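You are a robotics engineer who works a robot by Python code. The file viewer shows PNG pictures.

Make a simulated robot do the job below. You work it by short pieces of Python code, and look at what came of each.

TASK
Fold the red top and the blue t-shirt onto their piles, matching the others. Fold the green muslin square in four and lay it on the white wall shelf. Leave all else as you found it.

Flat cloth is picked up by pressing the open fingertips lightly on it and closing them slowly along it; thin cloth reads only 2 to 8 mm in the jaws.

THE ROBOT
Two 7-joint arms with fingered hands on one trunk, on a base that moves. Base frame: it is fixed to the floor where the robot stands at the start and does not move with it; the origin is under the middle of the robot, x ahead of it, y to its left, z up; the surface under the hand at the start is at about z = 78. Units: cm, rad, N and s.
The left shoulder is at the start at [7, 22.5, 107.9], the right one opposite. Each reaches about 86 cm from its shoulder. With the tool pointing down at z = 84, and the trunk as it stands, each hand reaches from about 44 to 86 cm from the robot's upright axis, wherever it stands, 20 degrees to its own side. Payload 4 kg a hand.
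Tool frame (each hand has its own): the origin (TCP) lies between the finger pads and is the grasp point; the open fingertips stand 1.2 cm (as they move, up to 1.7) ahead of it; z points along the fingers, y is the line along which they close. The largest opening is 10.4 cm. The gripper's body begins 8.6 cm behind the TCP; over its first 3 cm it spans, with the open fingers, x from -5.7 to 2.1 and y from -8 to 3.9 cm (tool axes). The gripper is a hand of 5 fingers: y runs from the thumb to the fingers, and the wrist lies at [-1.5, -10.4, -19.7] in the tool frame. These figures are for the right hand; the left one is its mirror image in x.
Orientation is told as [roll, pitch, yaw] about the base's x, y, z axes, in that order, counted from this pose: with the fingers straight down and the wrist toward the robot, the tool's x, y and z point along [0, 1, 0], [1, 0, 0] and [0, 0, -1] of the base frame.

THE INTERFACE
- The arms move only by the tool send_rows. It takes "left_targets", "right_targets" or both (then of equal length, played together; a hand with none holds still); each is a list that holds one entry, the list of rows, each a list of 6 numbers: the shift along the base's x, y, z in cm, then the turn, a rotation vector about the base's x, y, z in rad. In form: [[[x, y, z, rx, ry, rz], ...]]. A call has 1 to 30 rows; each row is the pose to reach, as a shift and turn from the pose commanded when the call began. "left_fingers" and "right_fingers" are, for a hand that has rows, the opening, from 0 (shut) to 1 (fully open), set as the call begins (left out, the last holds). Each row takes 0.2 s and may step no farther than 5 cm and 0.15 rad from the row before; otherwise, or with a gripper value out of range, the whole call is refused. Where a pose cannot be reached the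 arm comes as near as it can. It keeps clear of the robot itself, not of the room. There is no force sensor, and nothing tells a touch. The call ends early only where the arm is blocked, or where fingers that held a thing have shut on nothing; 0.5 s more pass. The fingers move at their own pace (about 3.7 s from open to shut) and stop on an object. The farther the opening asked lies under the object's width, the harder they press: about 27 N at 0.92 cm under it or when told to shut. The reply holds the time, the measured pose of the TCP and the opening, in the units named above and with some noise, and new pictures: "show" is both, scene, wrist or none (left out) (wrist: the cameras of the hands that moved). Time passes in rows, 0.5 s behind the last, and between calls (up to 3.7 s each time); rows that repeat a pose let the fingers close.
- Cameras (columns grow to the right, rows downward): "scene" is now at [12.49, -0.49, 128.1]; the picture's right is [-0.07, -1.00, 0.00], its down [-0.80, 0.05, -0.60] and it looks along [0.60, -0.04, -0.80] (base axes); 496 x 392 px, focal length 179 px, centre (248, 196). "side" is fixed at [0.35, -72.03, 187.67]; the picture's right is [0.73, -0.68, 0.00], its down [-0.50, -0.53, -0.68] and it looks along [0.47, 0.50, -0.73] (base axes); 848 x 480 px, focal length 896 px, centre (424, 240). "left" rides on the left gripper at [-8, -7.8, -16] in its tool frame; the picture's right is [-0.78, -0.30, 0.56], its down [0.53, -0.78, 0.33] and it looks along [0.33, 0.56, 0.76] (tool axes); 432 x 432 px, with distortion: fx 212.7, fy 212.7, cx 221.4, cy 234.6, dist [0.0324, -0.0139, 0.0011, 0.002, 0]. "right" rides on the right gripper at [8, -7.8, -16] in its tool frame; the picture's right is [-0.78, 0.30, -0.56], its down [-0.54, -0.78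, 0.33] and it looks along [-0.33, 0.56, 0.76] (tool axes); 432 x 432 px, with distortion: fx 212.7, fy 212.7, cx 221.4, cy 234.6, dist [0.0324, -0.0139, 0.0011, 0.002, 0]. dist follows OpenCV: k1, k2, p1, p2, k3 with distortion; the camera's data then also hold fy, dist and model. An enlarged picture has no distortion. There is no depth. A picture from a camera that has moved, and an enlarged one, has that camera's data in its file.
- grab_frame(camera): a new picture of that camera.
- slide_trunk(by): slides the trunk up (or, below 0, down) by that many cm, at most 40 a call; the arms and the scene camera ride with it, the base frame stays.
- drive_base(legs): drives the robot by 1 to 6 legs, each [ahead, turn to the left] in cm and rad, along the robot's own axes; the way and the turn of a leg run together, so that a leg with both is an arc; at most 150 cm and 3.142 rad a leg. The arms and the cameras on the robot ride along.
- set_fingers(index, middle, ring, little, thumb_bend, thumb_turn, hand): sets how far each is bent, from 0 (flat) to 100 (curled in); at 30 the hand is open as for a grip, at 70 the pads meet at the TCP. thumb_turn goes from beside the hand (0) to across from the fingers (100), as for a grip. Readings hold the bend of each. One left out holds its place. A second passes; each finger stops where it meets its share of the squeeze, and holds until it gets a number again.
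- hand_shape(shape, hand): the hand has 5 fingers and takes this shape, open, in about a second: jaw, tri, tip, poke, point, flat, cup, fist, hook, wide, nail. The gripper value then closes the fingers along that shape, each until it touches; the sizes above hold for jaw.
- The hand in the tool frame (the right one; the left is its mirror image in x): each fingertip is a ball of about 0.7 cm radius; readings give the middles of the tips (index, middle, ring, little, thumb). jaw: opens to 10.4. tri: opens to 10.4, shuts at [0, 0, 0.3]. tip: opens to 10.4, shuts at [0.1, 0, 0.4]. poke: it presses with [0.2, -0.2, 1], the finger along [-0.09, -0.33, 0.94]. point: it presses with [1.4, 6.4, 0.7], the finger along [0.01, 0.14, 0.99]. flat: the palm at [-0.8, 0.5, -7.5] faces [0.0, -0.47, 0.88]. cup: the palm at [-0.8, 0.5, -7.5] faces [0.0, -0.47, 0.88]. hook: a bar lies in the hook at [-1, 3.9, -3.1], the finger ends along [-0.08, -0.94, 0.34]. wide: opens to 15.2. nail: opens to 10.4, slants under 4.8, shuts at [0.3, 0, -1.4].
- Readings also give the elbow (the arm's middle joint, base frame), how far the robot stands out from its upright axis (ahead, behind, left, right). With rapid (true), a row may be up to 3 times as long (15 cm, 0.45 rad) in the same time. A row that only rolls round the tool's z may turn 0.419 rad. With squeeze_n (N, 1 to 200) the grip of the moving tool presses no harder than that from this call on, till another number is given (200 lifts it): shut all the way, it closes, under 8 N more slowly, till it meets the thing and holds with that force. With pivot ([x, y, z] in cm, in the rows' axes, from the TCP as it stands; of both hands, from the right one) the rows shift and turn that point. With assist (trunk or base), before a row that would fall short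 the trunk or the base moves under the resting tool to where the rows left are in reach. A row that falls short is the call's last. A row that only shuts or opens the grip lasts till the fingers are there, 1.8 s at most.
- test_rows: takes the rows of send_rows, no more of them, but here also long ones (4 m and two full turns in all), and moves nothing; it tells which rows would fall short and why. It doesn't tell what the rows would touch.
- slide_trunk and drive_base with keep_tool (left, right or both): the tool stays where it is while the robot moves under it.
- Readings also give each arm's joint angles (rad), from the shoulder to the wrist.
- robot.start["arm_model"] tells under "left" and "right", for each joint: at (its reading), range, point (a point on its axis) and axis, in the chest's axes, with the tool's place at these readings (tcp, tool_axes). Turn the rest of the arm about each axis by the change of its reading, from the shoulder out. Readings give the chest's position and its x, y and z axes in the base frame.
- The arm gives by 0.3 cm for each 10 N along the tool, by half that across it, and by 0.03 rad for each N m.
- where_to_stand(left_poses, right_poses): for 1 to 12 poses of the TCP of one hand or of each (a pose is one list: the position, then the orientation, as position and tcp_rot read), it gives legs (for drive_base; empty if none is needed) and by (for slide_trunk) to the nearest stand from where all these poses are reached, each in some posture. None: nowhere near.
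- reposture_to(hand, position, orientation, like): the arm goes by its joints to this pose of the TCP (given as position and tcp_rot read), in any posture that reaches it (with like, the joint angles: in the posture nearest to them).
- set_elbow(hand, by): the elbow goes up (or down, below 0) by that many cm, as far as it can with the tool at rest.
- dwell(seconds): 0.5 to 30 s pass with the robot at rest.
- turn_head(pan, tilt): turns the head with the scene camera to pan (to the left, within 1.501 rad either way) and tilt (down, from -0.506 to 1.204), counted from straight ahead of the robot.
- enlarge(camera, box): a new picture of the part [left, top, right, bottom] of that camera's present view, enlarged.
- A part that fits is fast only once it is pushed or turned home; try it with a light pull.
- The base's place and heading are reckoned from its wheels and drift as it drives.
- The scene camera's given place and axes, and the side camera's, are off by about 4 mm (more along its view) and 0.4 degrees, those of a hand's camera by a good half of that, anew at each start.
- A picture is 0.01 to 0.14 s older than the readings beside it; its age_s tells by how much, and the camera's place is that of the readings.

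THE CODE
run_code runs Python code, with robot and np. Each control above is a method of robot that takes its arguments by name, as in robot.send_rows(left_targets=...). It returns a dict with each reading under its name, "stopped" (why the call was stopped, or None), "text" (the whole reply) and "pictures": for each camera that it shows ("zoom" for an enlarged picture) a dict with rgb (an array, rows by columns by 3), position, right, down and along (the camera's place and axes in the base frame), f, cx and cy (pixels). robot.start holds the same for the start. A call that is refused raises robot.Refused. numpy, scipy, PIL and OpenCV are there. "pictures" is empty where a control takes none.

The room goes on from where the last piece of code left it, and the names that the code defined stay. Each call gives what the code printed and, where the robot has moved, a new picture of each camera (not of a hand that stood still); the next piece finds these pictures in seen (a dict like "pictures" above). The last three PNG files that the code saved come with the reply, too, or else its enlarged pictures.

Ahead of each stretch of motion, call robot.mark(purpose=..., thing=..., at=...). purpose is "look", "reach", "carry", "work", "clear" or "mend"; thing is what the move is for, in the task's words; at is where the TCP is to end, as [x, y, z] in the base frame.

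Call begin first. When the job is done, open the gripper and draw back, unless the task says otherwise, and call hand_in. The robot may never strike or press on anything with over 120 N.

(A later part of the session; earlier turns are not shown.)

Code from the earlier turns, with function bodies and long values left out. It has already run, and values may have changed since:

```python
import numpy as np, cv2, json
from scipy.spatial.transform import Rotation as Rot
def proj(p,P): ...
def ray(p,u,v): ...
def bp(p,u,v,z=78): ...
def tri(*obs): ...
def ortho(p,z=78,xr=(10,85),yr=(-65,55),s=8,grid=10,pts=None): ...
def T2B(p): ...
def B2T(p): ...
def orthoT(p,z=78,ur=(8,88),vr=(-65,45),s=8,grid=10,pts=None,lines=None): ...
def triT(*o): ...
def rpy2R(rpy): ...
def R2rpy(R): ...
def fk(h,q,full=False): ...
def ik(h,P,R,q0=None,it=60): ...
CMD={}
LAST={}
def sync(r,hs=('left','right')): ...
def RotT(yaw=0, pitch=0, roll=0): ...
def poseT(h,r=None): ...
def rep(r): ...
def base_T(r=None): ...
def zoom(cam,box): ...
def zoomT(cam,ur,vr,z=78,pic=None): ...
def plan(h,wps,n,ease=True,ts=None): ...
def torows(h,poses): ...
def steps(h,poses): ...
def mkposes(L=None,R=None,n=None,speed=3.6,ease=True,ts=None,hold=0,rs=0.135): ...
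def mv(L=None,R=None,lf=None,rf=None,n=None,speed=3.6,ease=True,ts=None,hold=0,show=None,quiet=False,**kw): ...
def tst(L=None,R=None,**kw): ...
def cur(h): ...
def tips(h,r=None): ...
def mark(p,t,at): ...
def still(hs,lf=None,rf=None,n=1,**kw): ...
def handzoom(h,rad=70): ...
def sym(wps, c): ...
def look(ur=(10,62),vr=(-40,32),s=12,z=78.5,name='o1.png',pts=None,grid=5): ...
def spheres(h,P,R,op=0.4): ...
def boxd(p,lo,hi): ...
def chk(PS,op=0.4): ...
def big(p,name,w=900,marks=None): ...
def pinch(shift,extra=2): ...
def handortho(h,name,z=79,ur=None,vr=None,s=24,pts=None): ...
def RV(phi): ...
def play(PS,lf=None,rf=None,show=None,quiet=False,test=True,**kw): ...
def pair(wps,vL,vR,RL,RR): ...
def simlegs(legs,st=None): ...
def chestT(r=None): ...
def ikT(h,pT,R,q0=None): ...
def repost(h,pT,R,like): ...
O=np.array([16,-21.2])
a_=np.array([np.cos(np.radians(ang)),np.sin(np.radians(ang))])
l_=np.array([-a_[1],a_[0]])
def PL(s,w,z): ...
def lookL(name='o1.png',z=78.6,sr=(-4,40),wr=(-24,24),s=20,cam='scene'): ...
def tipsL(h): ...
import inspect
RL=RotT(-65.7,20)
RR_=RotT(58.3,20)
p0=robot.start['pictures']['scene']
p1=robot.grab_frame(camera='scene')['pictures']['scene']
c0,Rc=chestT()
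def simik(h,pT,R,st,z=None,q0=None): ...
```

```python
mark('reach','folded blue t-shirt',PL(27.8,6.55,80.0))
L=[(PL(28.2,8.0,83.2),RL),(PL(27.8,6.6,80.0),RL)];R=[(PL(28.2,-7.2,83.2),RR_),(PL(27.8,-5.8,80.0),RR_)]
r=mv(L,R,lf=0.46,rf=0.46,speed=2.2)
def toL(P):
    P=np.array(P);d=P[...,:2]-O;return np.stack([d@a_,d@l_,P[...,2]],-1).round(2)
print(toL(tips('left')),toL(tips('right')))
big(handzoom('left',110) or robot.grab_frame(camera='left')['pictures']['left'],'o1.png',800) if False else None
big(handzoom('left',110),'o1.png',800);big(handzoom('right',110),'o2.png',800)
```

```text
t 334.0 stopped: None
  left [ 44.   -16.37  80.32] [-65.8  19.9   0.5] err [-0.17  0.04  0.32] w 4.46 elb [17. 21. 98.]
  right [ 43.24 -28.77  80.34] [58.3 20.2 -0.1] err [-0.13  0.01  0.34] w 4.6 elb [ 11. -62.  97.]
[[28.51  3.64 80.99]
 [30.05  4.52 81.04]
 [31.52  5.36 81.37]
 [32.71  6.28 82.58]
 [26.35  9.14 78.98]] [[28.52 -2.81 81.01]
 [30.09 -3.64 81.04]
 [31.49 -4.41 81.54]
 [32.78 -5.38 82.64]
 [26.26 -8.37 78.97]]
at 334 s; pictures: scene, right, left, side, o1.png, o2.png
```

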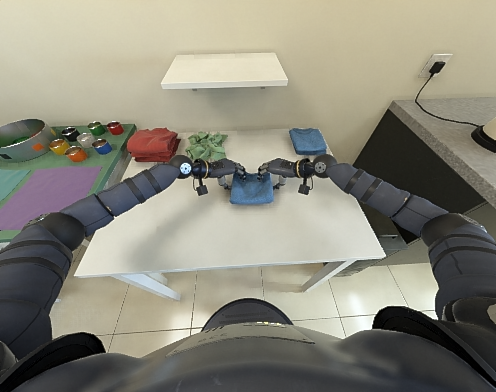

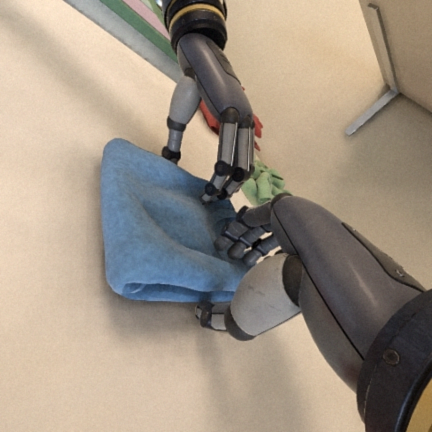

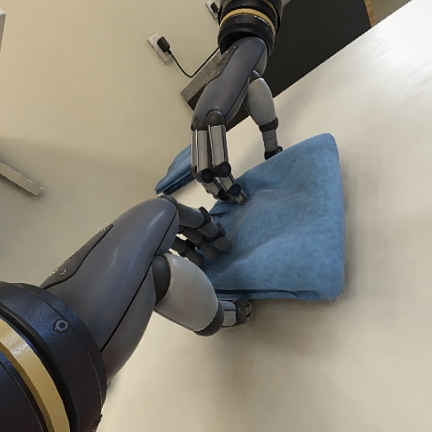

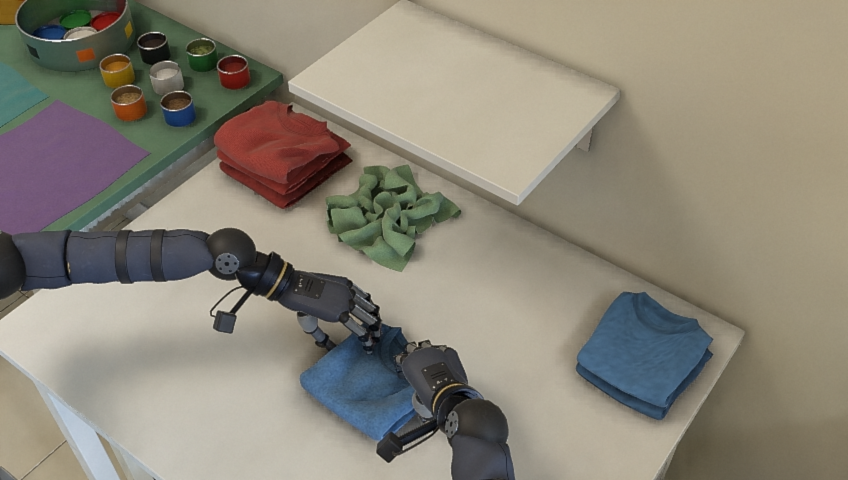

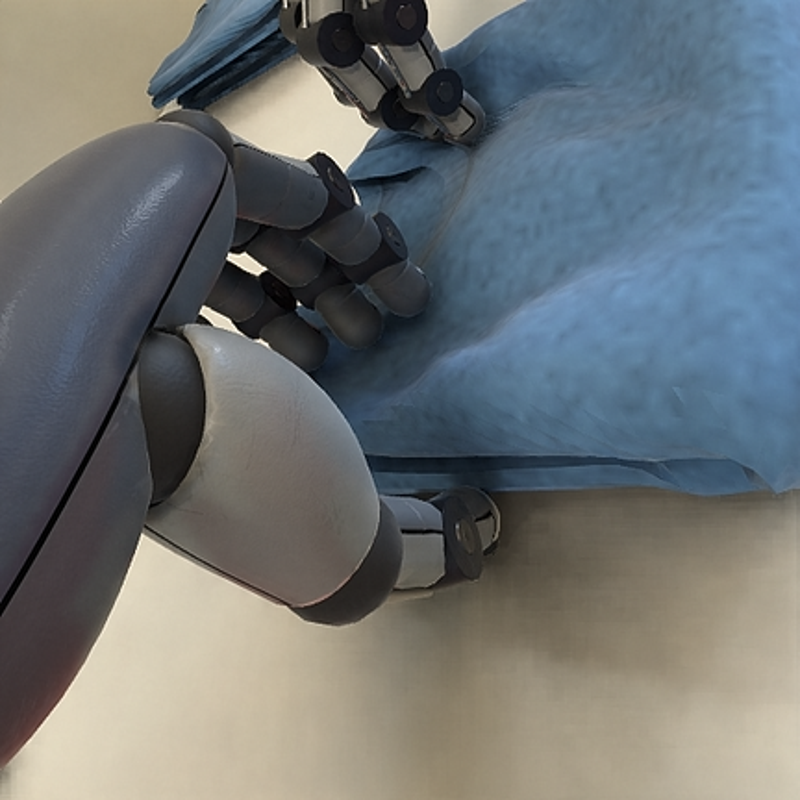

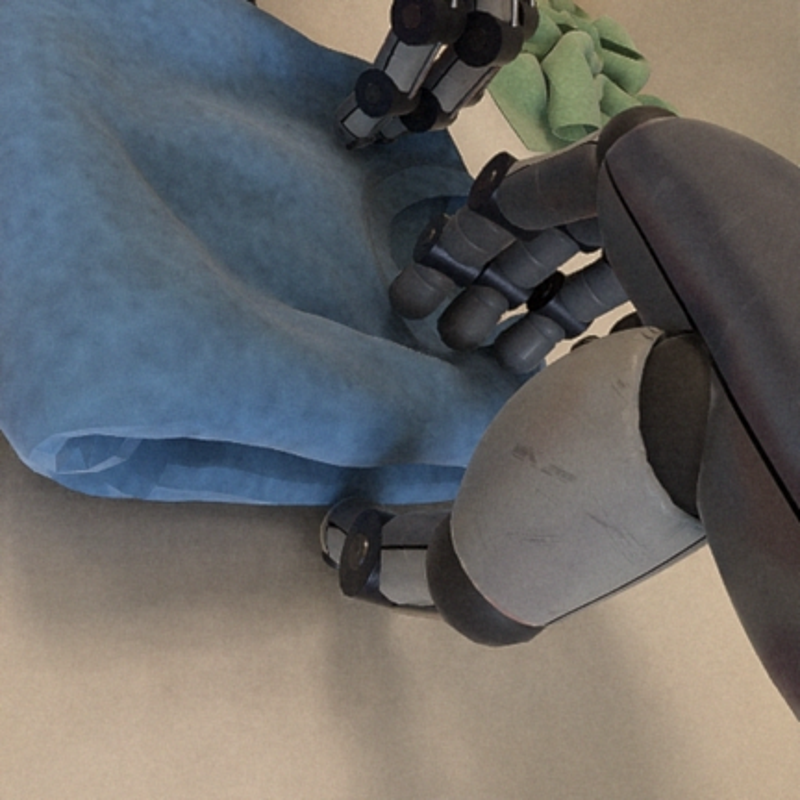

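```python
def shL(s,w,z): return [*(s*a_+w*l_),z]
sl_,sr_=shL(0.9,-1.7,-0.85),shL(0.9,1.7,-0.85)
chk({'left':[(CMD['left'][0]+T2B(sl_),RL)],'right':[(CMD['right'][0]+T2B(sr_),RR_)]},0.0)
r=pinch({'left':sl_,'right':sr_})
mark('carry','folded blue t-shirt',[70.5,-46,85])
r=mv([(PL(28.9,5.3,85.5),RV(-8)@RL)],[(PL(28.9,-4.5,85.5),RV(-8)@RR_)],speed=2.2)
big(handzoom('left',130),'o1.png',800);big(handzoom('right',130),'o2.png',800)
big(zoom('side',[280,280,500,450]),'o3.png',1000)
```

```text
clear: hands 3.4 shelf 17.6 table(body) 2.0 wall 32.9
t 336.7 stopped: None
  left [ 44.79 -18.14  79.7 ] [-65.7  20.1   0.2] err [-0.17  0.02  0.55] w 0.0 elb [18. 20. 97.]
  right [ 44.36 -27.08  79.8 ] [58.8 20.1 -0.2] err [-0.02  0.06  0.65] w 0.0 elb [ 12. -61.  97.]
t 337.8 stopped: None
  left [ 44.98 -17.84  85.69] [-68.6  23.    7.8] err [-0.2  -0.06  0.19] w 0.0 elb [ 18.  22. 100.]
  right [ 44.42 -27.66  85.57] [61.3 23.7 -7.2] err [-0.13 -0.1   0.07] w 0.0 elb [ 12. -63.  99.]
at 338 s; pictures: scene, right, left, side, o1.png, o2.png, o3.png
```

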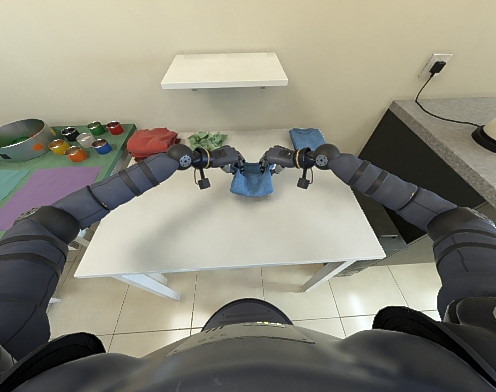

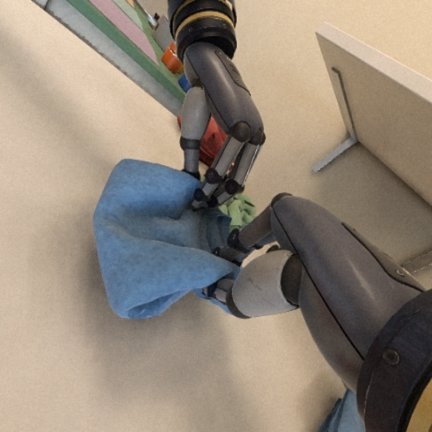

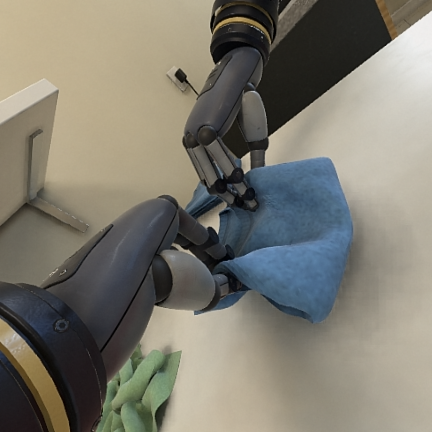

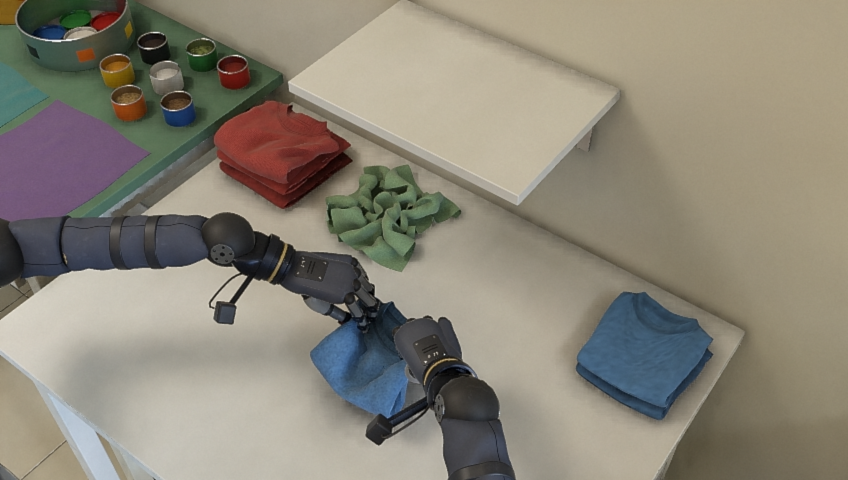

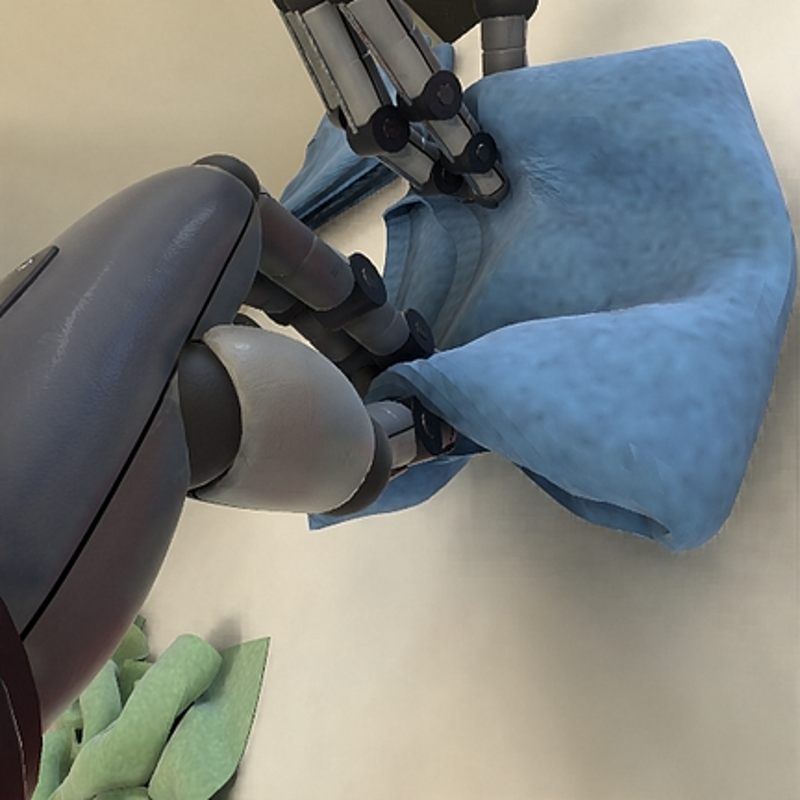

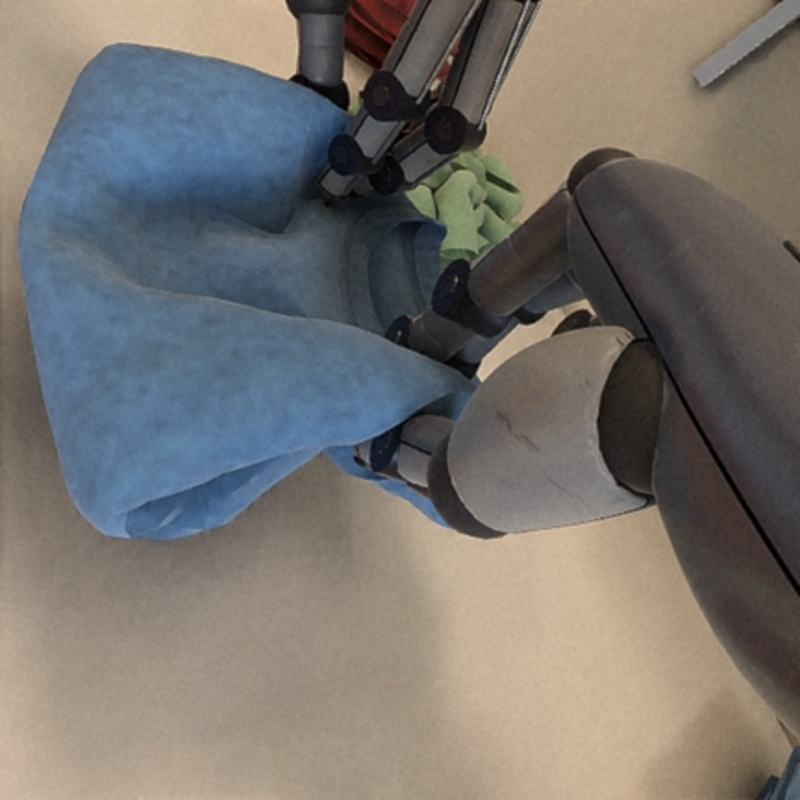

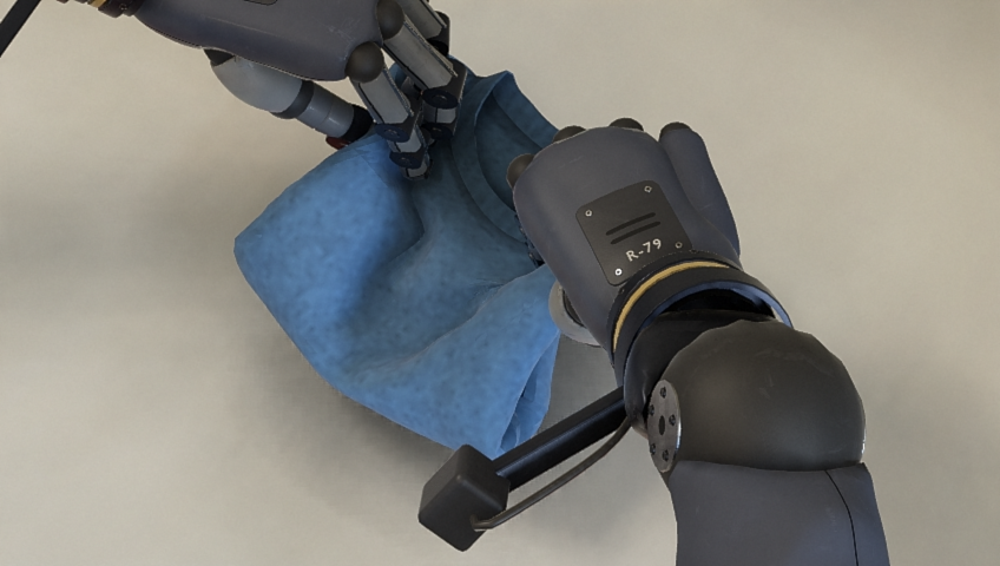

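```python
big(handzoom('left',130),'o1.png',800,marks=[PL(34,8,78.5),PL(28,8,78.5),PL(18,8,78.5)]);big(handzoom('right',130),'o2.png',800,marks=[PL(34,-7.2,78.5),PL(28,-7.2,78.5),PL(18,-7.2,78.5)])
big(zoomT('scene',(30,55),(-38,-8),z=80),'o3.png',900)
```

```text
at 338 s; pictures: o1.png, o2.png, o3.png
```

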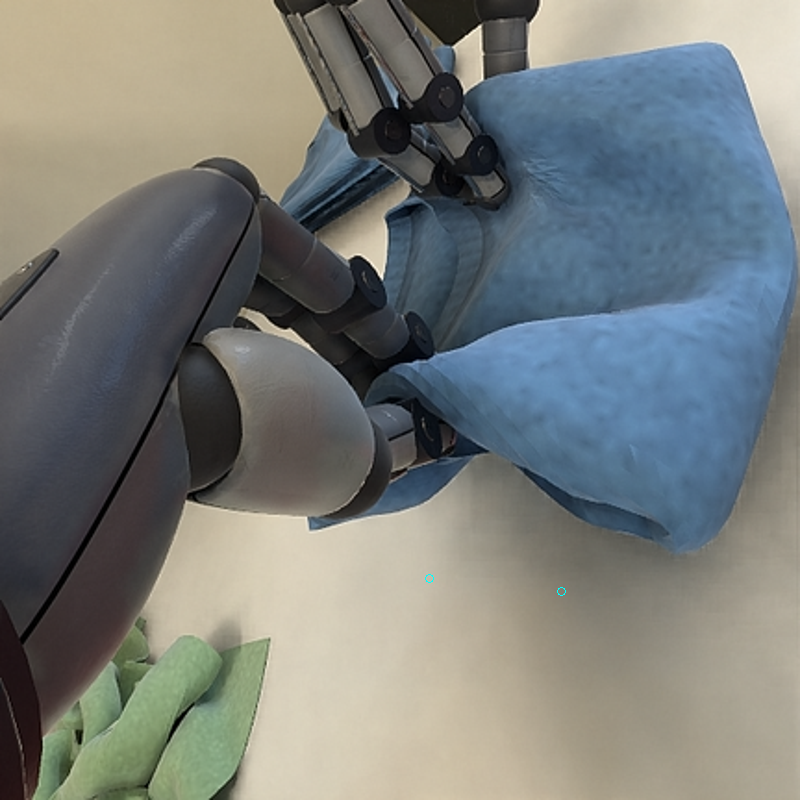

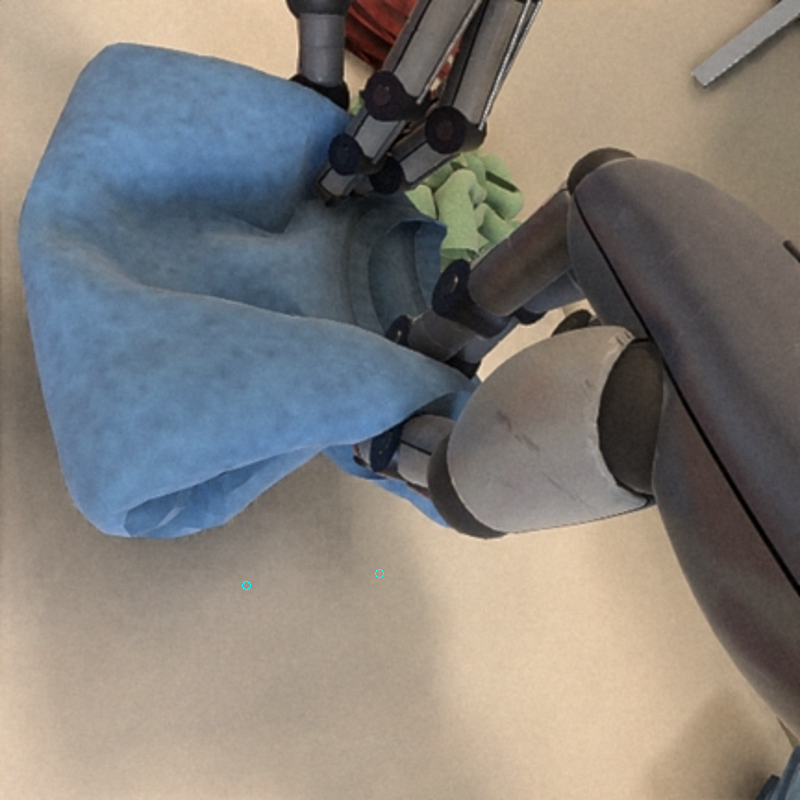

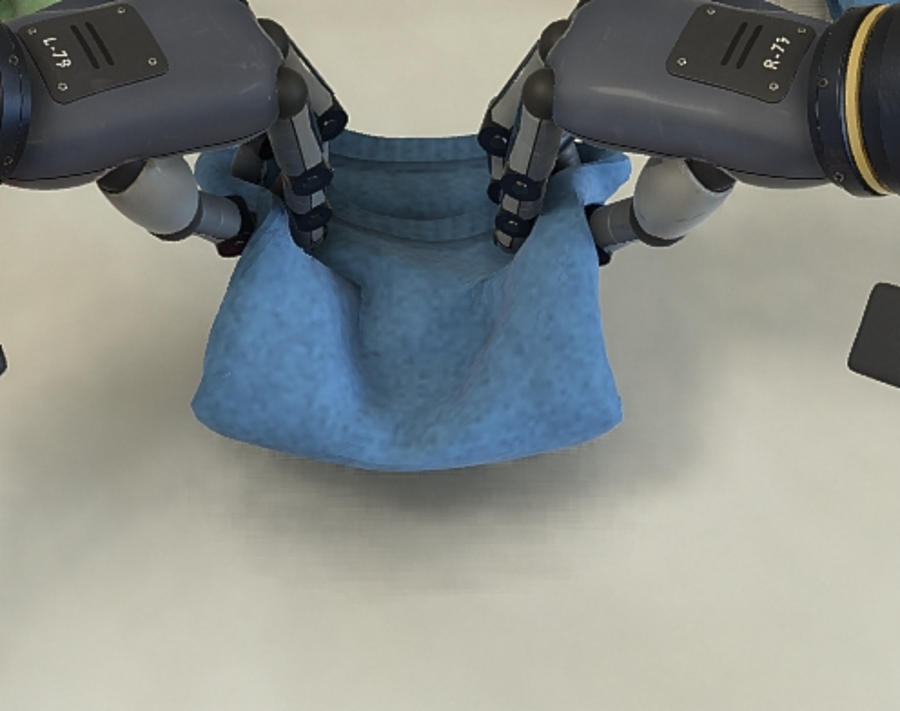

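```python
for lg in ([[15.5,-0.1]],[[15.5,-0.06]],[[8,-0.35],[7.6,0.27]]):
    st=simlegs(lg);print(lg,st)
    for h,sg in (('left',1),('right',-1)):
        for u,w,z,ph,y in ((69.5,5.1,84.8,-16,60),(69.3,6.4,85.8,-16,60),(67.5,10,87,-12,56)):
            print(h,simik(h,[u,-50.8+sg*w,z],RV(ph)@RotT(-sg*y,20),st)[1:])
```

```text
[[15.5, -0.1]] (np.float64(0.7), np.float64(-18.8), np.float64(-6.0))
left (np.float64(0.0), 'elb', array([ 39.,  -7., 101.]), 'wr', array([ 59., -31.,  97.]), 'reach', np.float64(61.2))
left (np.float64(0.001), 'elb', array([ 40.,  -5., 101.]), 'wr', array([ 58., -29.,  98.]), 'reach', np.float64(60.1))
left (np.float64(0.0), 'elb', array([40.,  0., 99.]), 'wr', array([ 57., -26., 100.]), 'reach', np.float64(56.5))
right (np.float64(0.0), 'elb', array([ 29., -61., 101.]), 'wr', array([ 59., -71.,  97.]), 'reach', np.float64(62.6))
right (np.float64(0.0), 'elb', array([ 29., -62., 102.]), 'wr', array([ 58., -72.,  98.]), 'reach', np.float64(62.8))
right (np.float64(0.0), 'elb', array([ 28., -63., 102.]), 'wr', array([ 57., -75., 100.]), 'reach', np.float64(62.4))
[[15.5, -0.06]] (np.float64(0.7), np.float64(-18.5), np.float64(-3.7))
left (np.float64(0.002), 'elb', array([ 38.,  -8., 102.]), 'wr', array([ 59., -31.,  97.]), 'reach', np.float64(62.3))
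left (np.float64(0.0), 'elb', array([ 39.,  -5., 101.]), 'wr', array([ 58., -29.,  98.]), 'reach', np.float64(61.2))
left (np.float64(0.0), 'elb', array([ 39.,  -0., 100.]), 'wr', array([ 57., -26., 100.]), 'reach', np.float64(57.6))
right (np.float64(0.0), 'elb', array([ 29., -62., 101.]), 'wr', array([ 59., -71.,  97.]), 'reach', np.float64(62.1))
right (np.float64(0.0), 'elb', array([ 29., -62., 102.]), 'wr', array([ 58., -72.,  98.]), 'reach', np.float64(62.3))
right (np.float64(0.0), 'elb', array([ 28., -64., 102.]), 'wr', array([ 57., -75., 100.]), 'reach', np.float64(62.0))
[[8, -0.35], [7.6, 0.27]] (np.float64(0.4), np.float64(-21.1), np.float64(-4.8))
left (np.float64(0.002), 'elb', array([ 39.,  -7., 101.]), 'wr', array([ 59., -31.,  97.]), 'reach', np.float64(60.7))
left (np.float64(0.001), 'elb', array([ 39.,  -5., 101.]), 'wr', array([ 58., -29.,  98.]), 'reach', np.float64(59.6))
left (np.float64(0.0), 'elb', array([39., -0., 99.]), 'wr', array([ 57., -26., 100.]), 'reach', np.float64(56.1))
right (np.float64(0.001), 'elb', array([ 28., -64., 100.]), 'wr', array([ 59., -71.,  97.]), 'reach', np.float64(61.4))
right (np.float64(0.002), 'elb', array([ 28., -65., 101.]), 'wr', array([ 58., -72.,  98.]), 'reach', np.float64(61.6))
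right (np.float64(0.001), 'elb', array([ 27., -67., 102.]), 'wr', array([ 57., -75., 100.]), 'reach', np.float64(61.1))
at 338 s; pictures: none, as the robot has not moved
```

```python
lg=[[8,-0.45],[7.6,0.37]];print(simlegs(lg))
Rz=Rot.from_euler('z',4.6,degrees=True).as_matrix()
cen=np.array([45.0,-37.0]);d=np.array([-np.sin(np.radians(4.6)),np.cos(np.radians(4.6))])*5.15
L=[(PL(29,3.5,90),RV(-15)@RL),([*(cen+d),94.5],Rz@RV(-22)@RotT(-62,20))]
R=[(PL(29,-6.5,90),RV(-15)@RR_),([*(cen-d),94.5],Rz@RV(-22)@RotT(62,20))]
PS=mkposes(L,R,speed=2.8);chk(PS,0)
mark('carry','folded blue t-shirt',[70.5,-46,85])
r=play(PS)
r=robot.drive_base(legs=lg);sync(r);rep(r);print(base_T())
big(zoomT('scene',(45,84),(-64,-34),z=80),'o1.png',900)
big(robot.grab_frame(camera='side')['pictures']['side'],'o2.png',1300)
```

```text
(np.float64(0.2), np.float64(-21.8), np.float64(-4.8))
clear: hands 4.2 shelf 11.8 table(body) 9.0 wall 33.5
t 340.6 stopped: None
  left [ 44.44 -31.82  94.73] [-66.6  29.   22. ] err [-0.15  0.05  0.23] w 0.0 elb [21. 10. 98.]
  right [ 45.29 -42.14  94.59] [ 75.9  28.6 -22. ] err [-0.12 -0.01  0.09] w 0.0 elb [  6. -68. 102.]
t 343.8 stopped: None
  left [ 58.13 -41.03  94.69] [-71.5  29.   22.2] err [ 0. -0.  0.] w 0.0 elb [39.  3. 97.]
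  right [ 58.   -51.37  94.57] [ 71.1  28.6 -22. ] err [-0.  0.  0.] w 0.0 elb [ 16. -74. 102.]
(array([  0.75, -21.63]), np.float64(-5.13), 112.78)
at 344 s; pictures: scene, right, left, side, o1.png, o2.png
```

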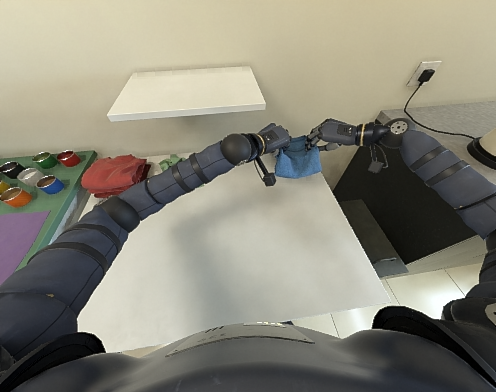

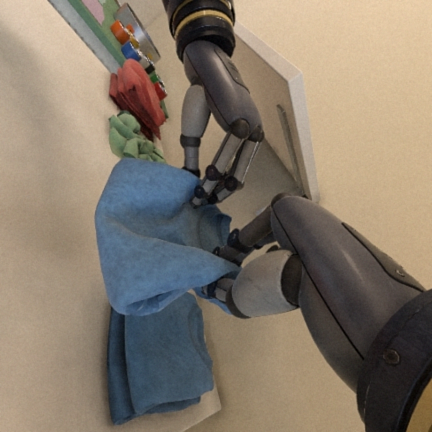

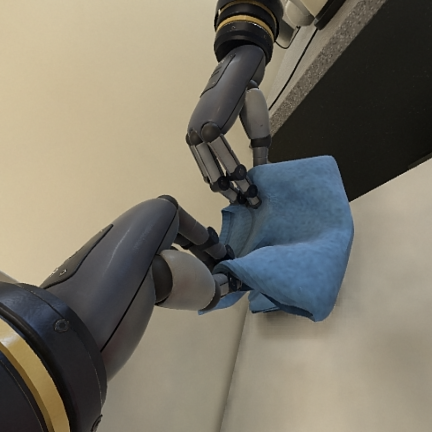

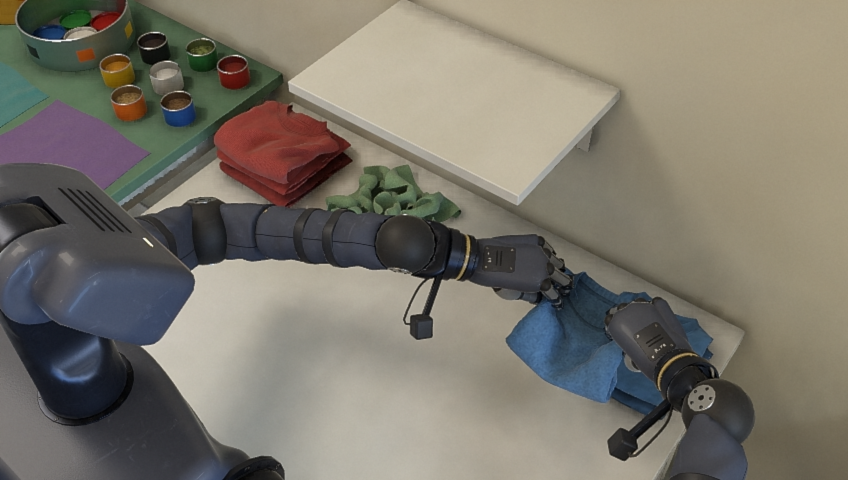

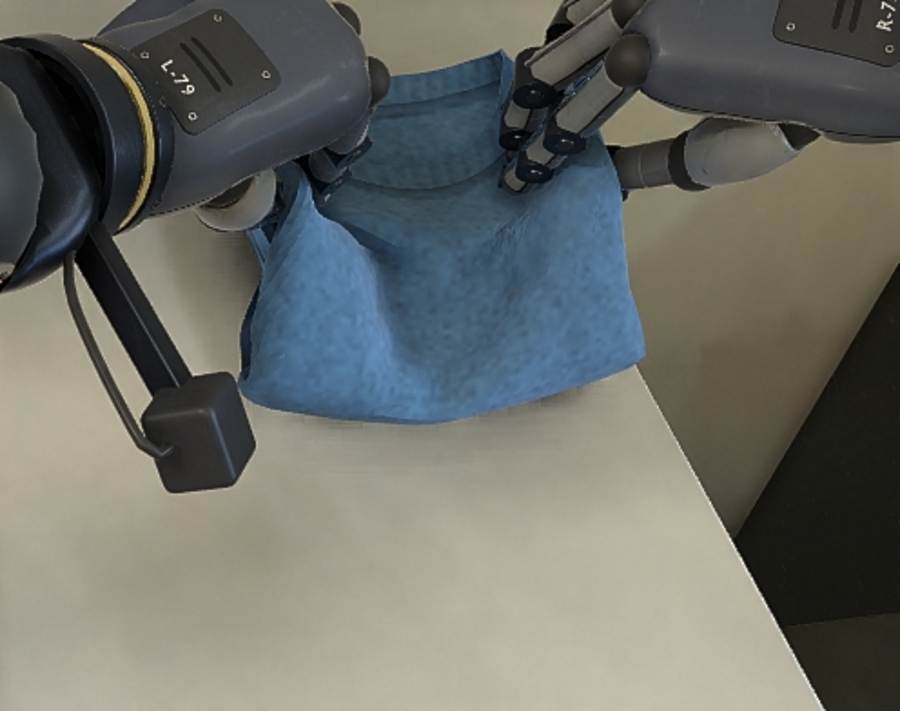

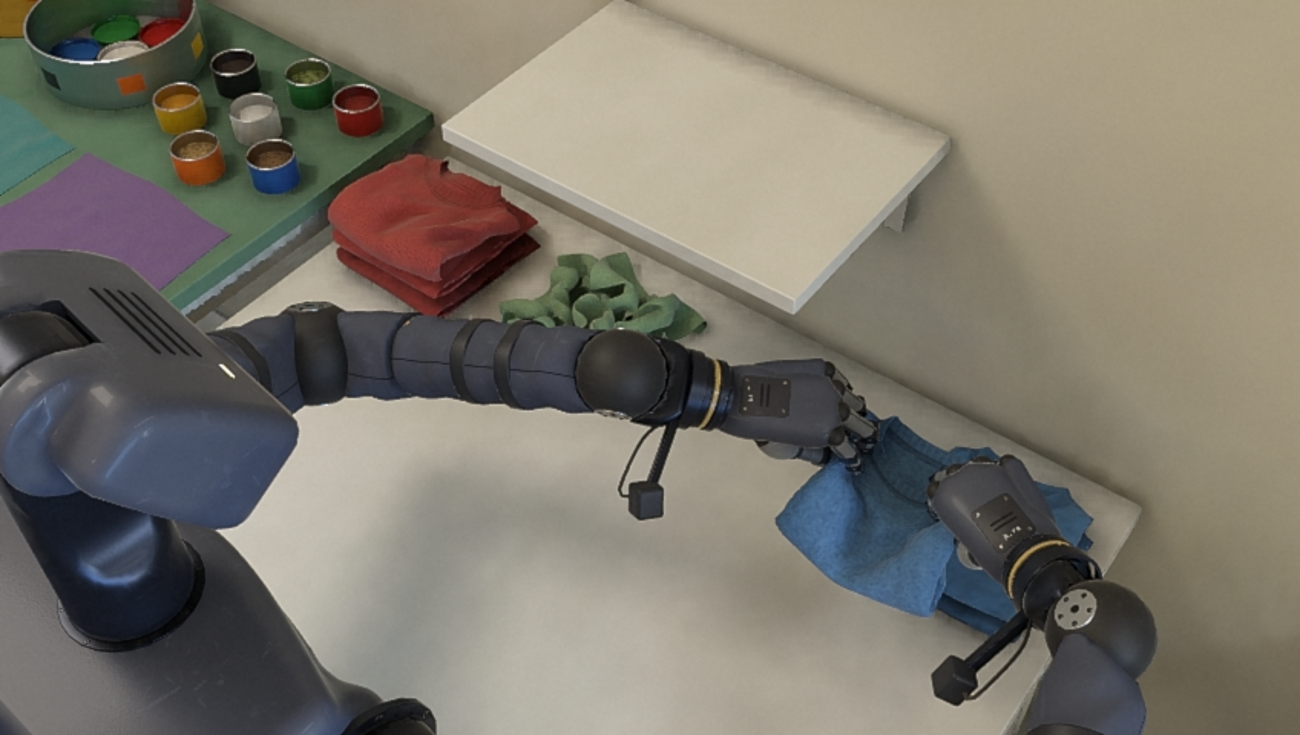

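```python
ps={c:robot.grab_frame(camera=c)['pictures'][c] for c in ('scene','side','left','right')}
pile=[[u,v,82.5] for u in (59.8,77) for v in (-43.4,-58.2)]
big(ps['right'],'o1.png',1080,marks=pile+[[83,-61.7,78.2]]);big(ps['left'],'o2.png',1080,marks=pile)
big(ps['scene'],'o3.png',1488,marks=[[57.5,-34.3,111.2],[57.5,4.5,111.2],[13,-61.7,78.2]])
```

```text
at 344 s; pictures: o1.png, o2.png, o3.png
```

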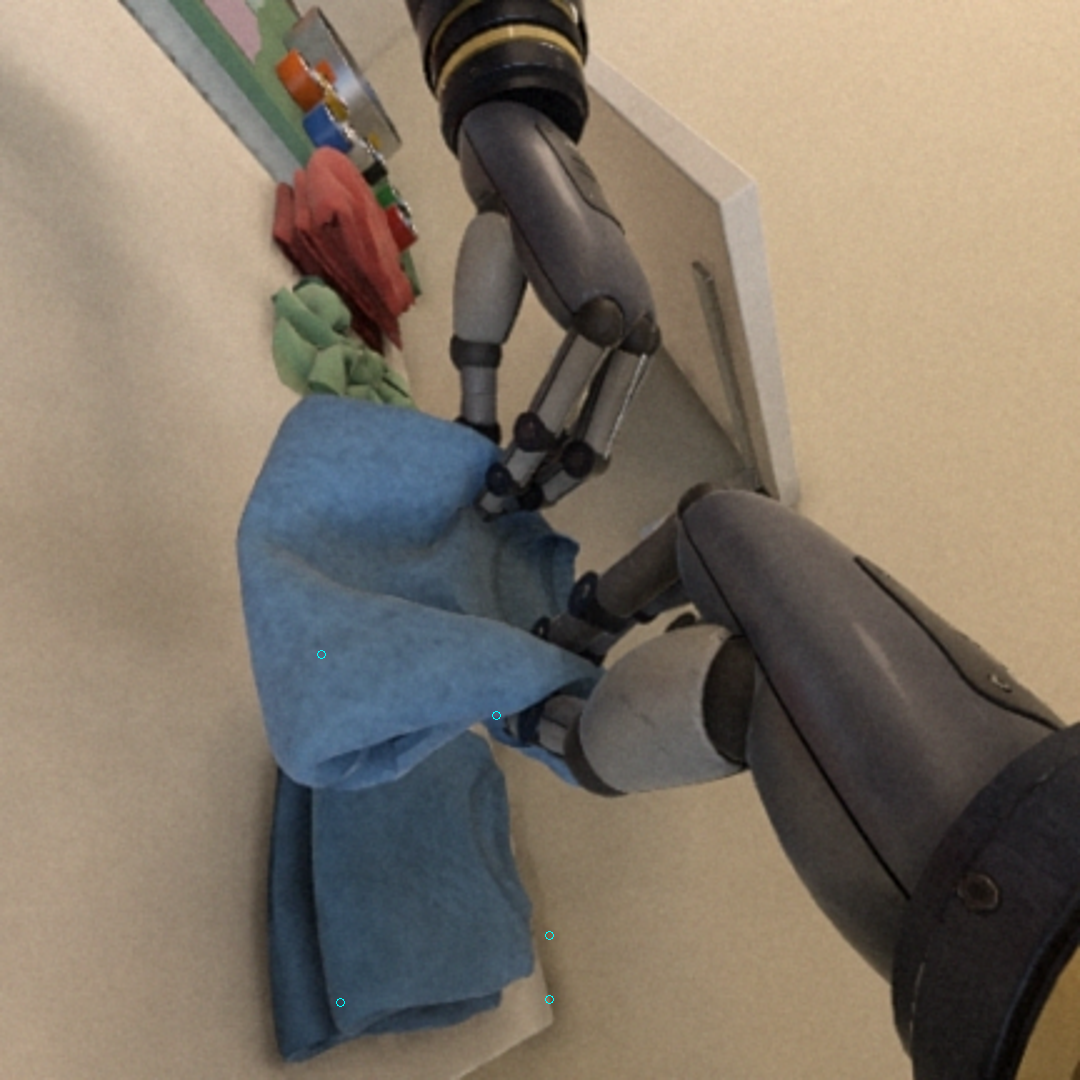

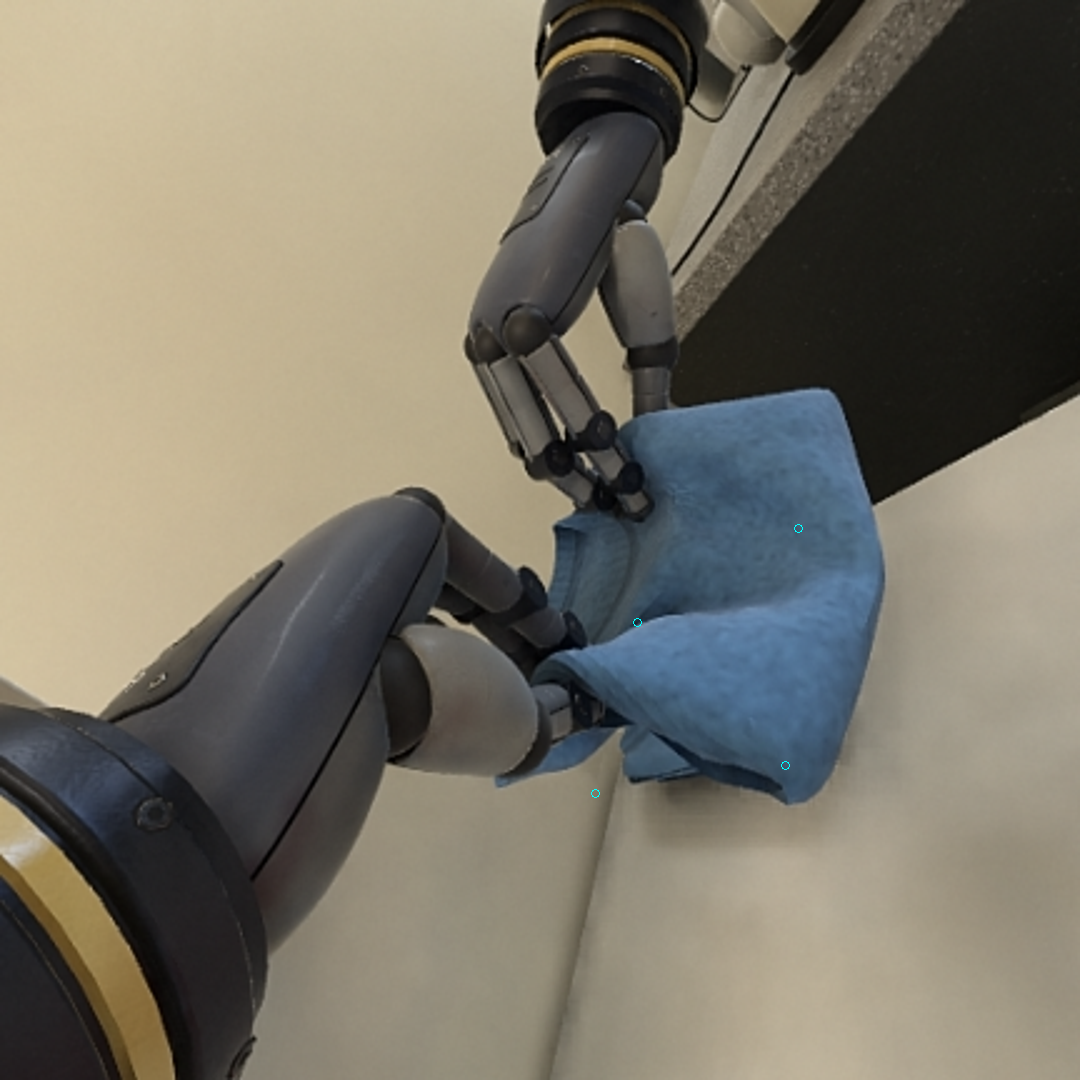

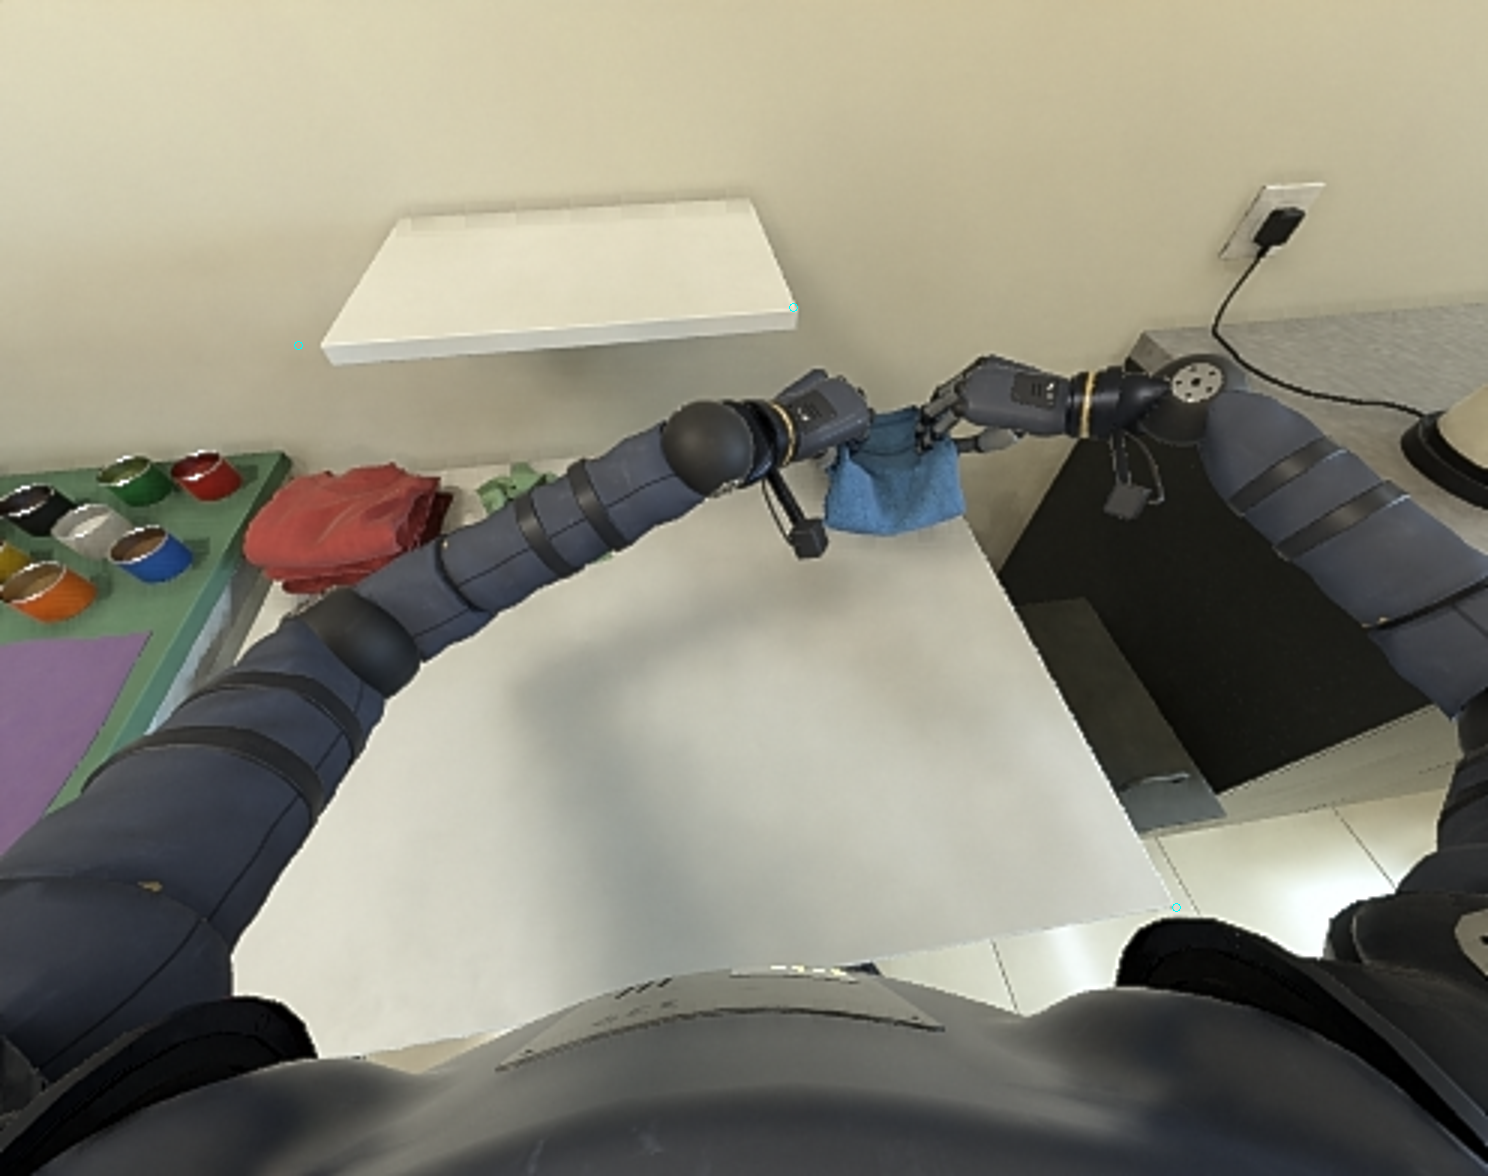

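```python
R_,L_,S_,D_=ps['right'],ps['left'],ps['scene'],ps['side']
print('table far right',B2T(bp(R_,552/2.5,1022/2.5,78.2)).round(1))
print('pile top near right',[B2T(bp(R_,342/2.5,1032/2.5,z)).round(1) for z in (82,82.5,83)])
print('pile top far right',[B2T(bp(R_,532/2.5,972/2.5,z)).round(1) for z in (81.5,82.5)])
print('pile bottom near right',[B2T(bp(R_,285/2.5,1060/2.5,z)).round(1) for z in (79,80)])
print('pile top near edge',[B2T(bp(R_,312/2.5,800/2.5,z)).round(1) for z in (82.5,83)])
print('pile far left',[B2T(bp(L_,622/2.5,745/2.5,z)).round(1) for z in (81.5,82.5)],[B2T(bp(L_,630/2.5,780/2.5,z)).round(1) for z in (79,80)])
print('fold L',triT((L_,805/2.5,800/2.5),(R_,305/2.5,397/2.5),(S_,827/3,528/3)))
print('fold R',triT((L_,828/2.5,390/2.5),(R_,295/2.5,780/2.5),(S_,965/3,510/3)))
print('fold M',triT((L_,884/2.5,570/2.5),(R_,238/2.5,545/2.5),(S_,890/3,535/3)))
print('shelf',B2T(bp(S_,797/3,311/3,111.2)).round(1),B2T(bp(S_,321/3,347/3,111.2)).round(1))
print('side: shelf',B2T(bp(D_,519,196,111.2)).round(1),B2T(bp(D_,289,81,111.2)).round(1),'table',B2T(bp(D_,745,331,78.2)).round(1))
```

```text
table far right [ 82.6 -62.9  78.2]
pile top near right [array([ 60.3, -59.1,  82. ]), array([ 59.8, -59.1,  82.5]), array([ 59.3, -59.1,  83. ])]
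pile top far right [array([ 75.7, -59.7,  81.5]), array([ 73.9, -59.6,  82.5])]
pile bottom near right [array([ 60.4, -59.3,  79. ]), array([ 59.5, -59.3,  80. ])]
pile top near edge [array([ 58.8, -50.9,  82.5]), array([ 58.3, -51.1,  83. ])]
pile far left [array([ 76.7, -47.4,  81.5]), array([ 74.9, -46.7,  82.5])] [array([ 78.7, -45.9,  79. ]), array([ 77. , -45.4,  80. ])]
fold L (array([ 51.21, -38.18,  90.7 ]), [0.15, 0.28, 0.15])
fold R (array([ 50.77, -53.82,  90.78]), [0.21, 0.2, 0.38])
fold M (array([ 50.2 , -45.54,  88.98]), [0.28, 0.1, 0.32])
shelf [ 56.9 -34.4 111.2] [ 57.    2.7 111.2]
side: shelf [ 57.7 -33.1 111.2] [ 57.9   5.1 111.2] table [ 83.7 -60.4  78.2]
at 344 s; pictures: none, as the robot has not moved
```

```python
vc=-52.0
L,R=pair([(63.5,93.3,-22),(66.8,90.3,-21),(68.6,87.6,-18)],vc+5.15,vc-5.15,RotT(-62,20),RotT(61,20))
L[0][0][1]+=1.2;R[0][0][1]+=1.2
PS=mkposes(L,R,speed=2.2);chk(PS,0);tst(L,R,speed=2.2)
mark('carry','folded blue t-shirt',[69.6,vc+5.15,85])
r=play(PS)
big(zoomT('scene',(52,84),(-64,-38),z=80),'o1.png',900)
big(zoom('side',[540,250,780,450]),'o2.png',1000)
big(robot.grab_frame(camera='right')['pictures']['right'],'o3.png',900)
```

```text
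clear: hands 4.7 shelf 0.8 table(body) 9.8 wall 10.8
9 rows: every row is in reach
t 346.0 stopped: None
  left [ 68.53 -46.95  87.72] [-69.4  27.7  18. ] err [-0.07 -0.1   0.12] w 0.0 elb [ 40.  -6. 102.]
  right [ 68.46 -57.18  87.62] [ 68.5  27.7 -18.1] err [-0.14 -0.03  0.02] w 0.0 elb [ 27. -66. 100.]
at 346 s; pictures: scene, right, left, side, o1.png, o2.png, o3.png
```

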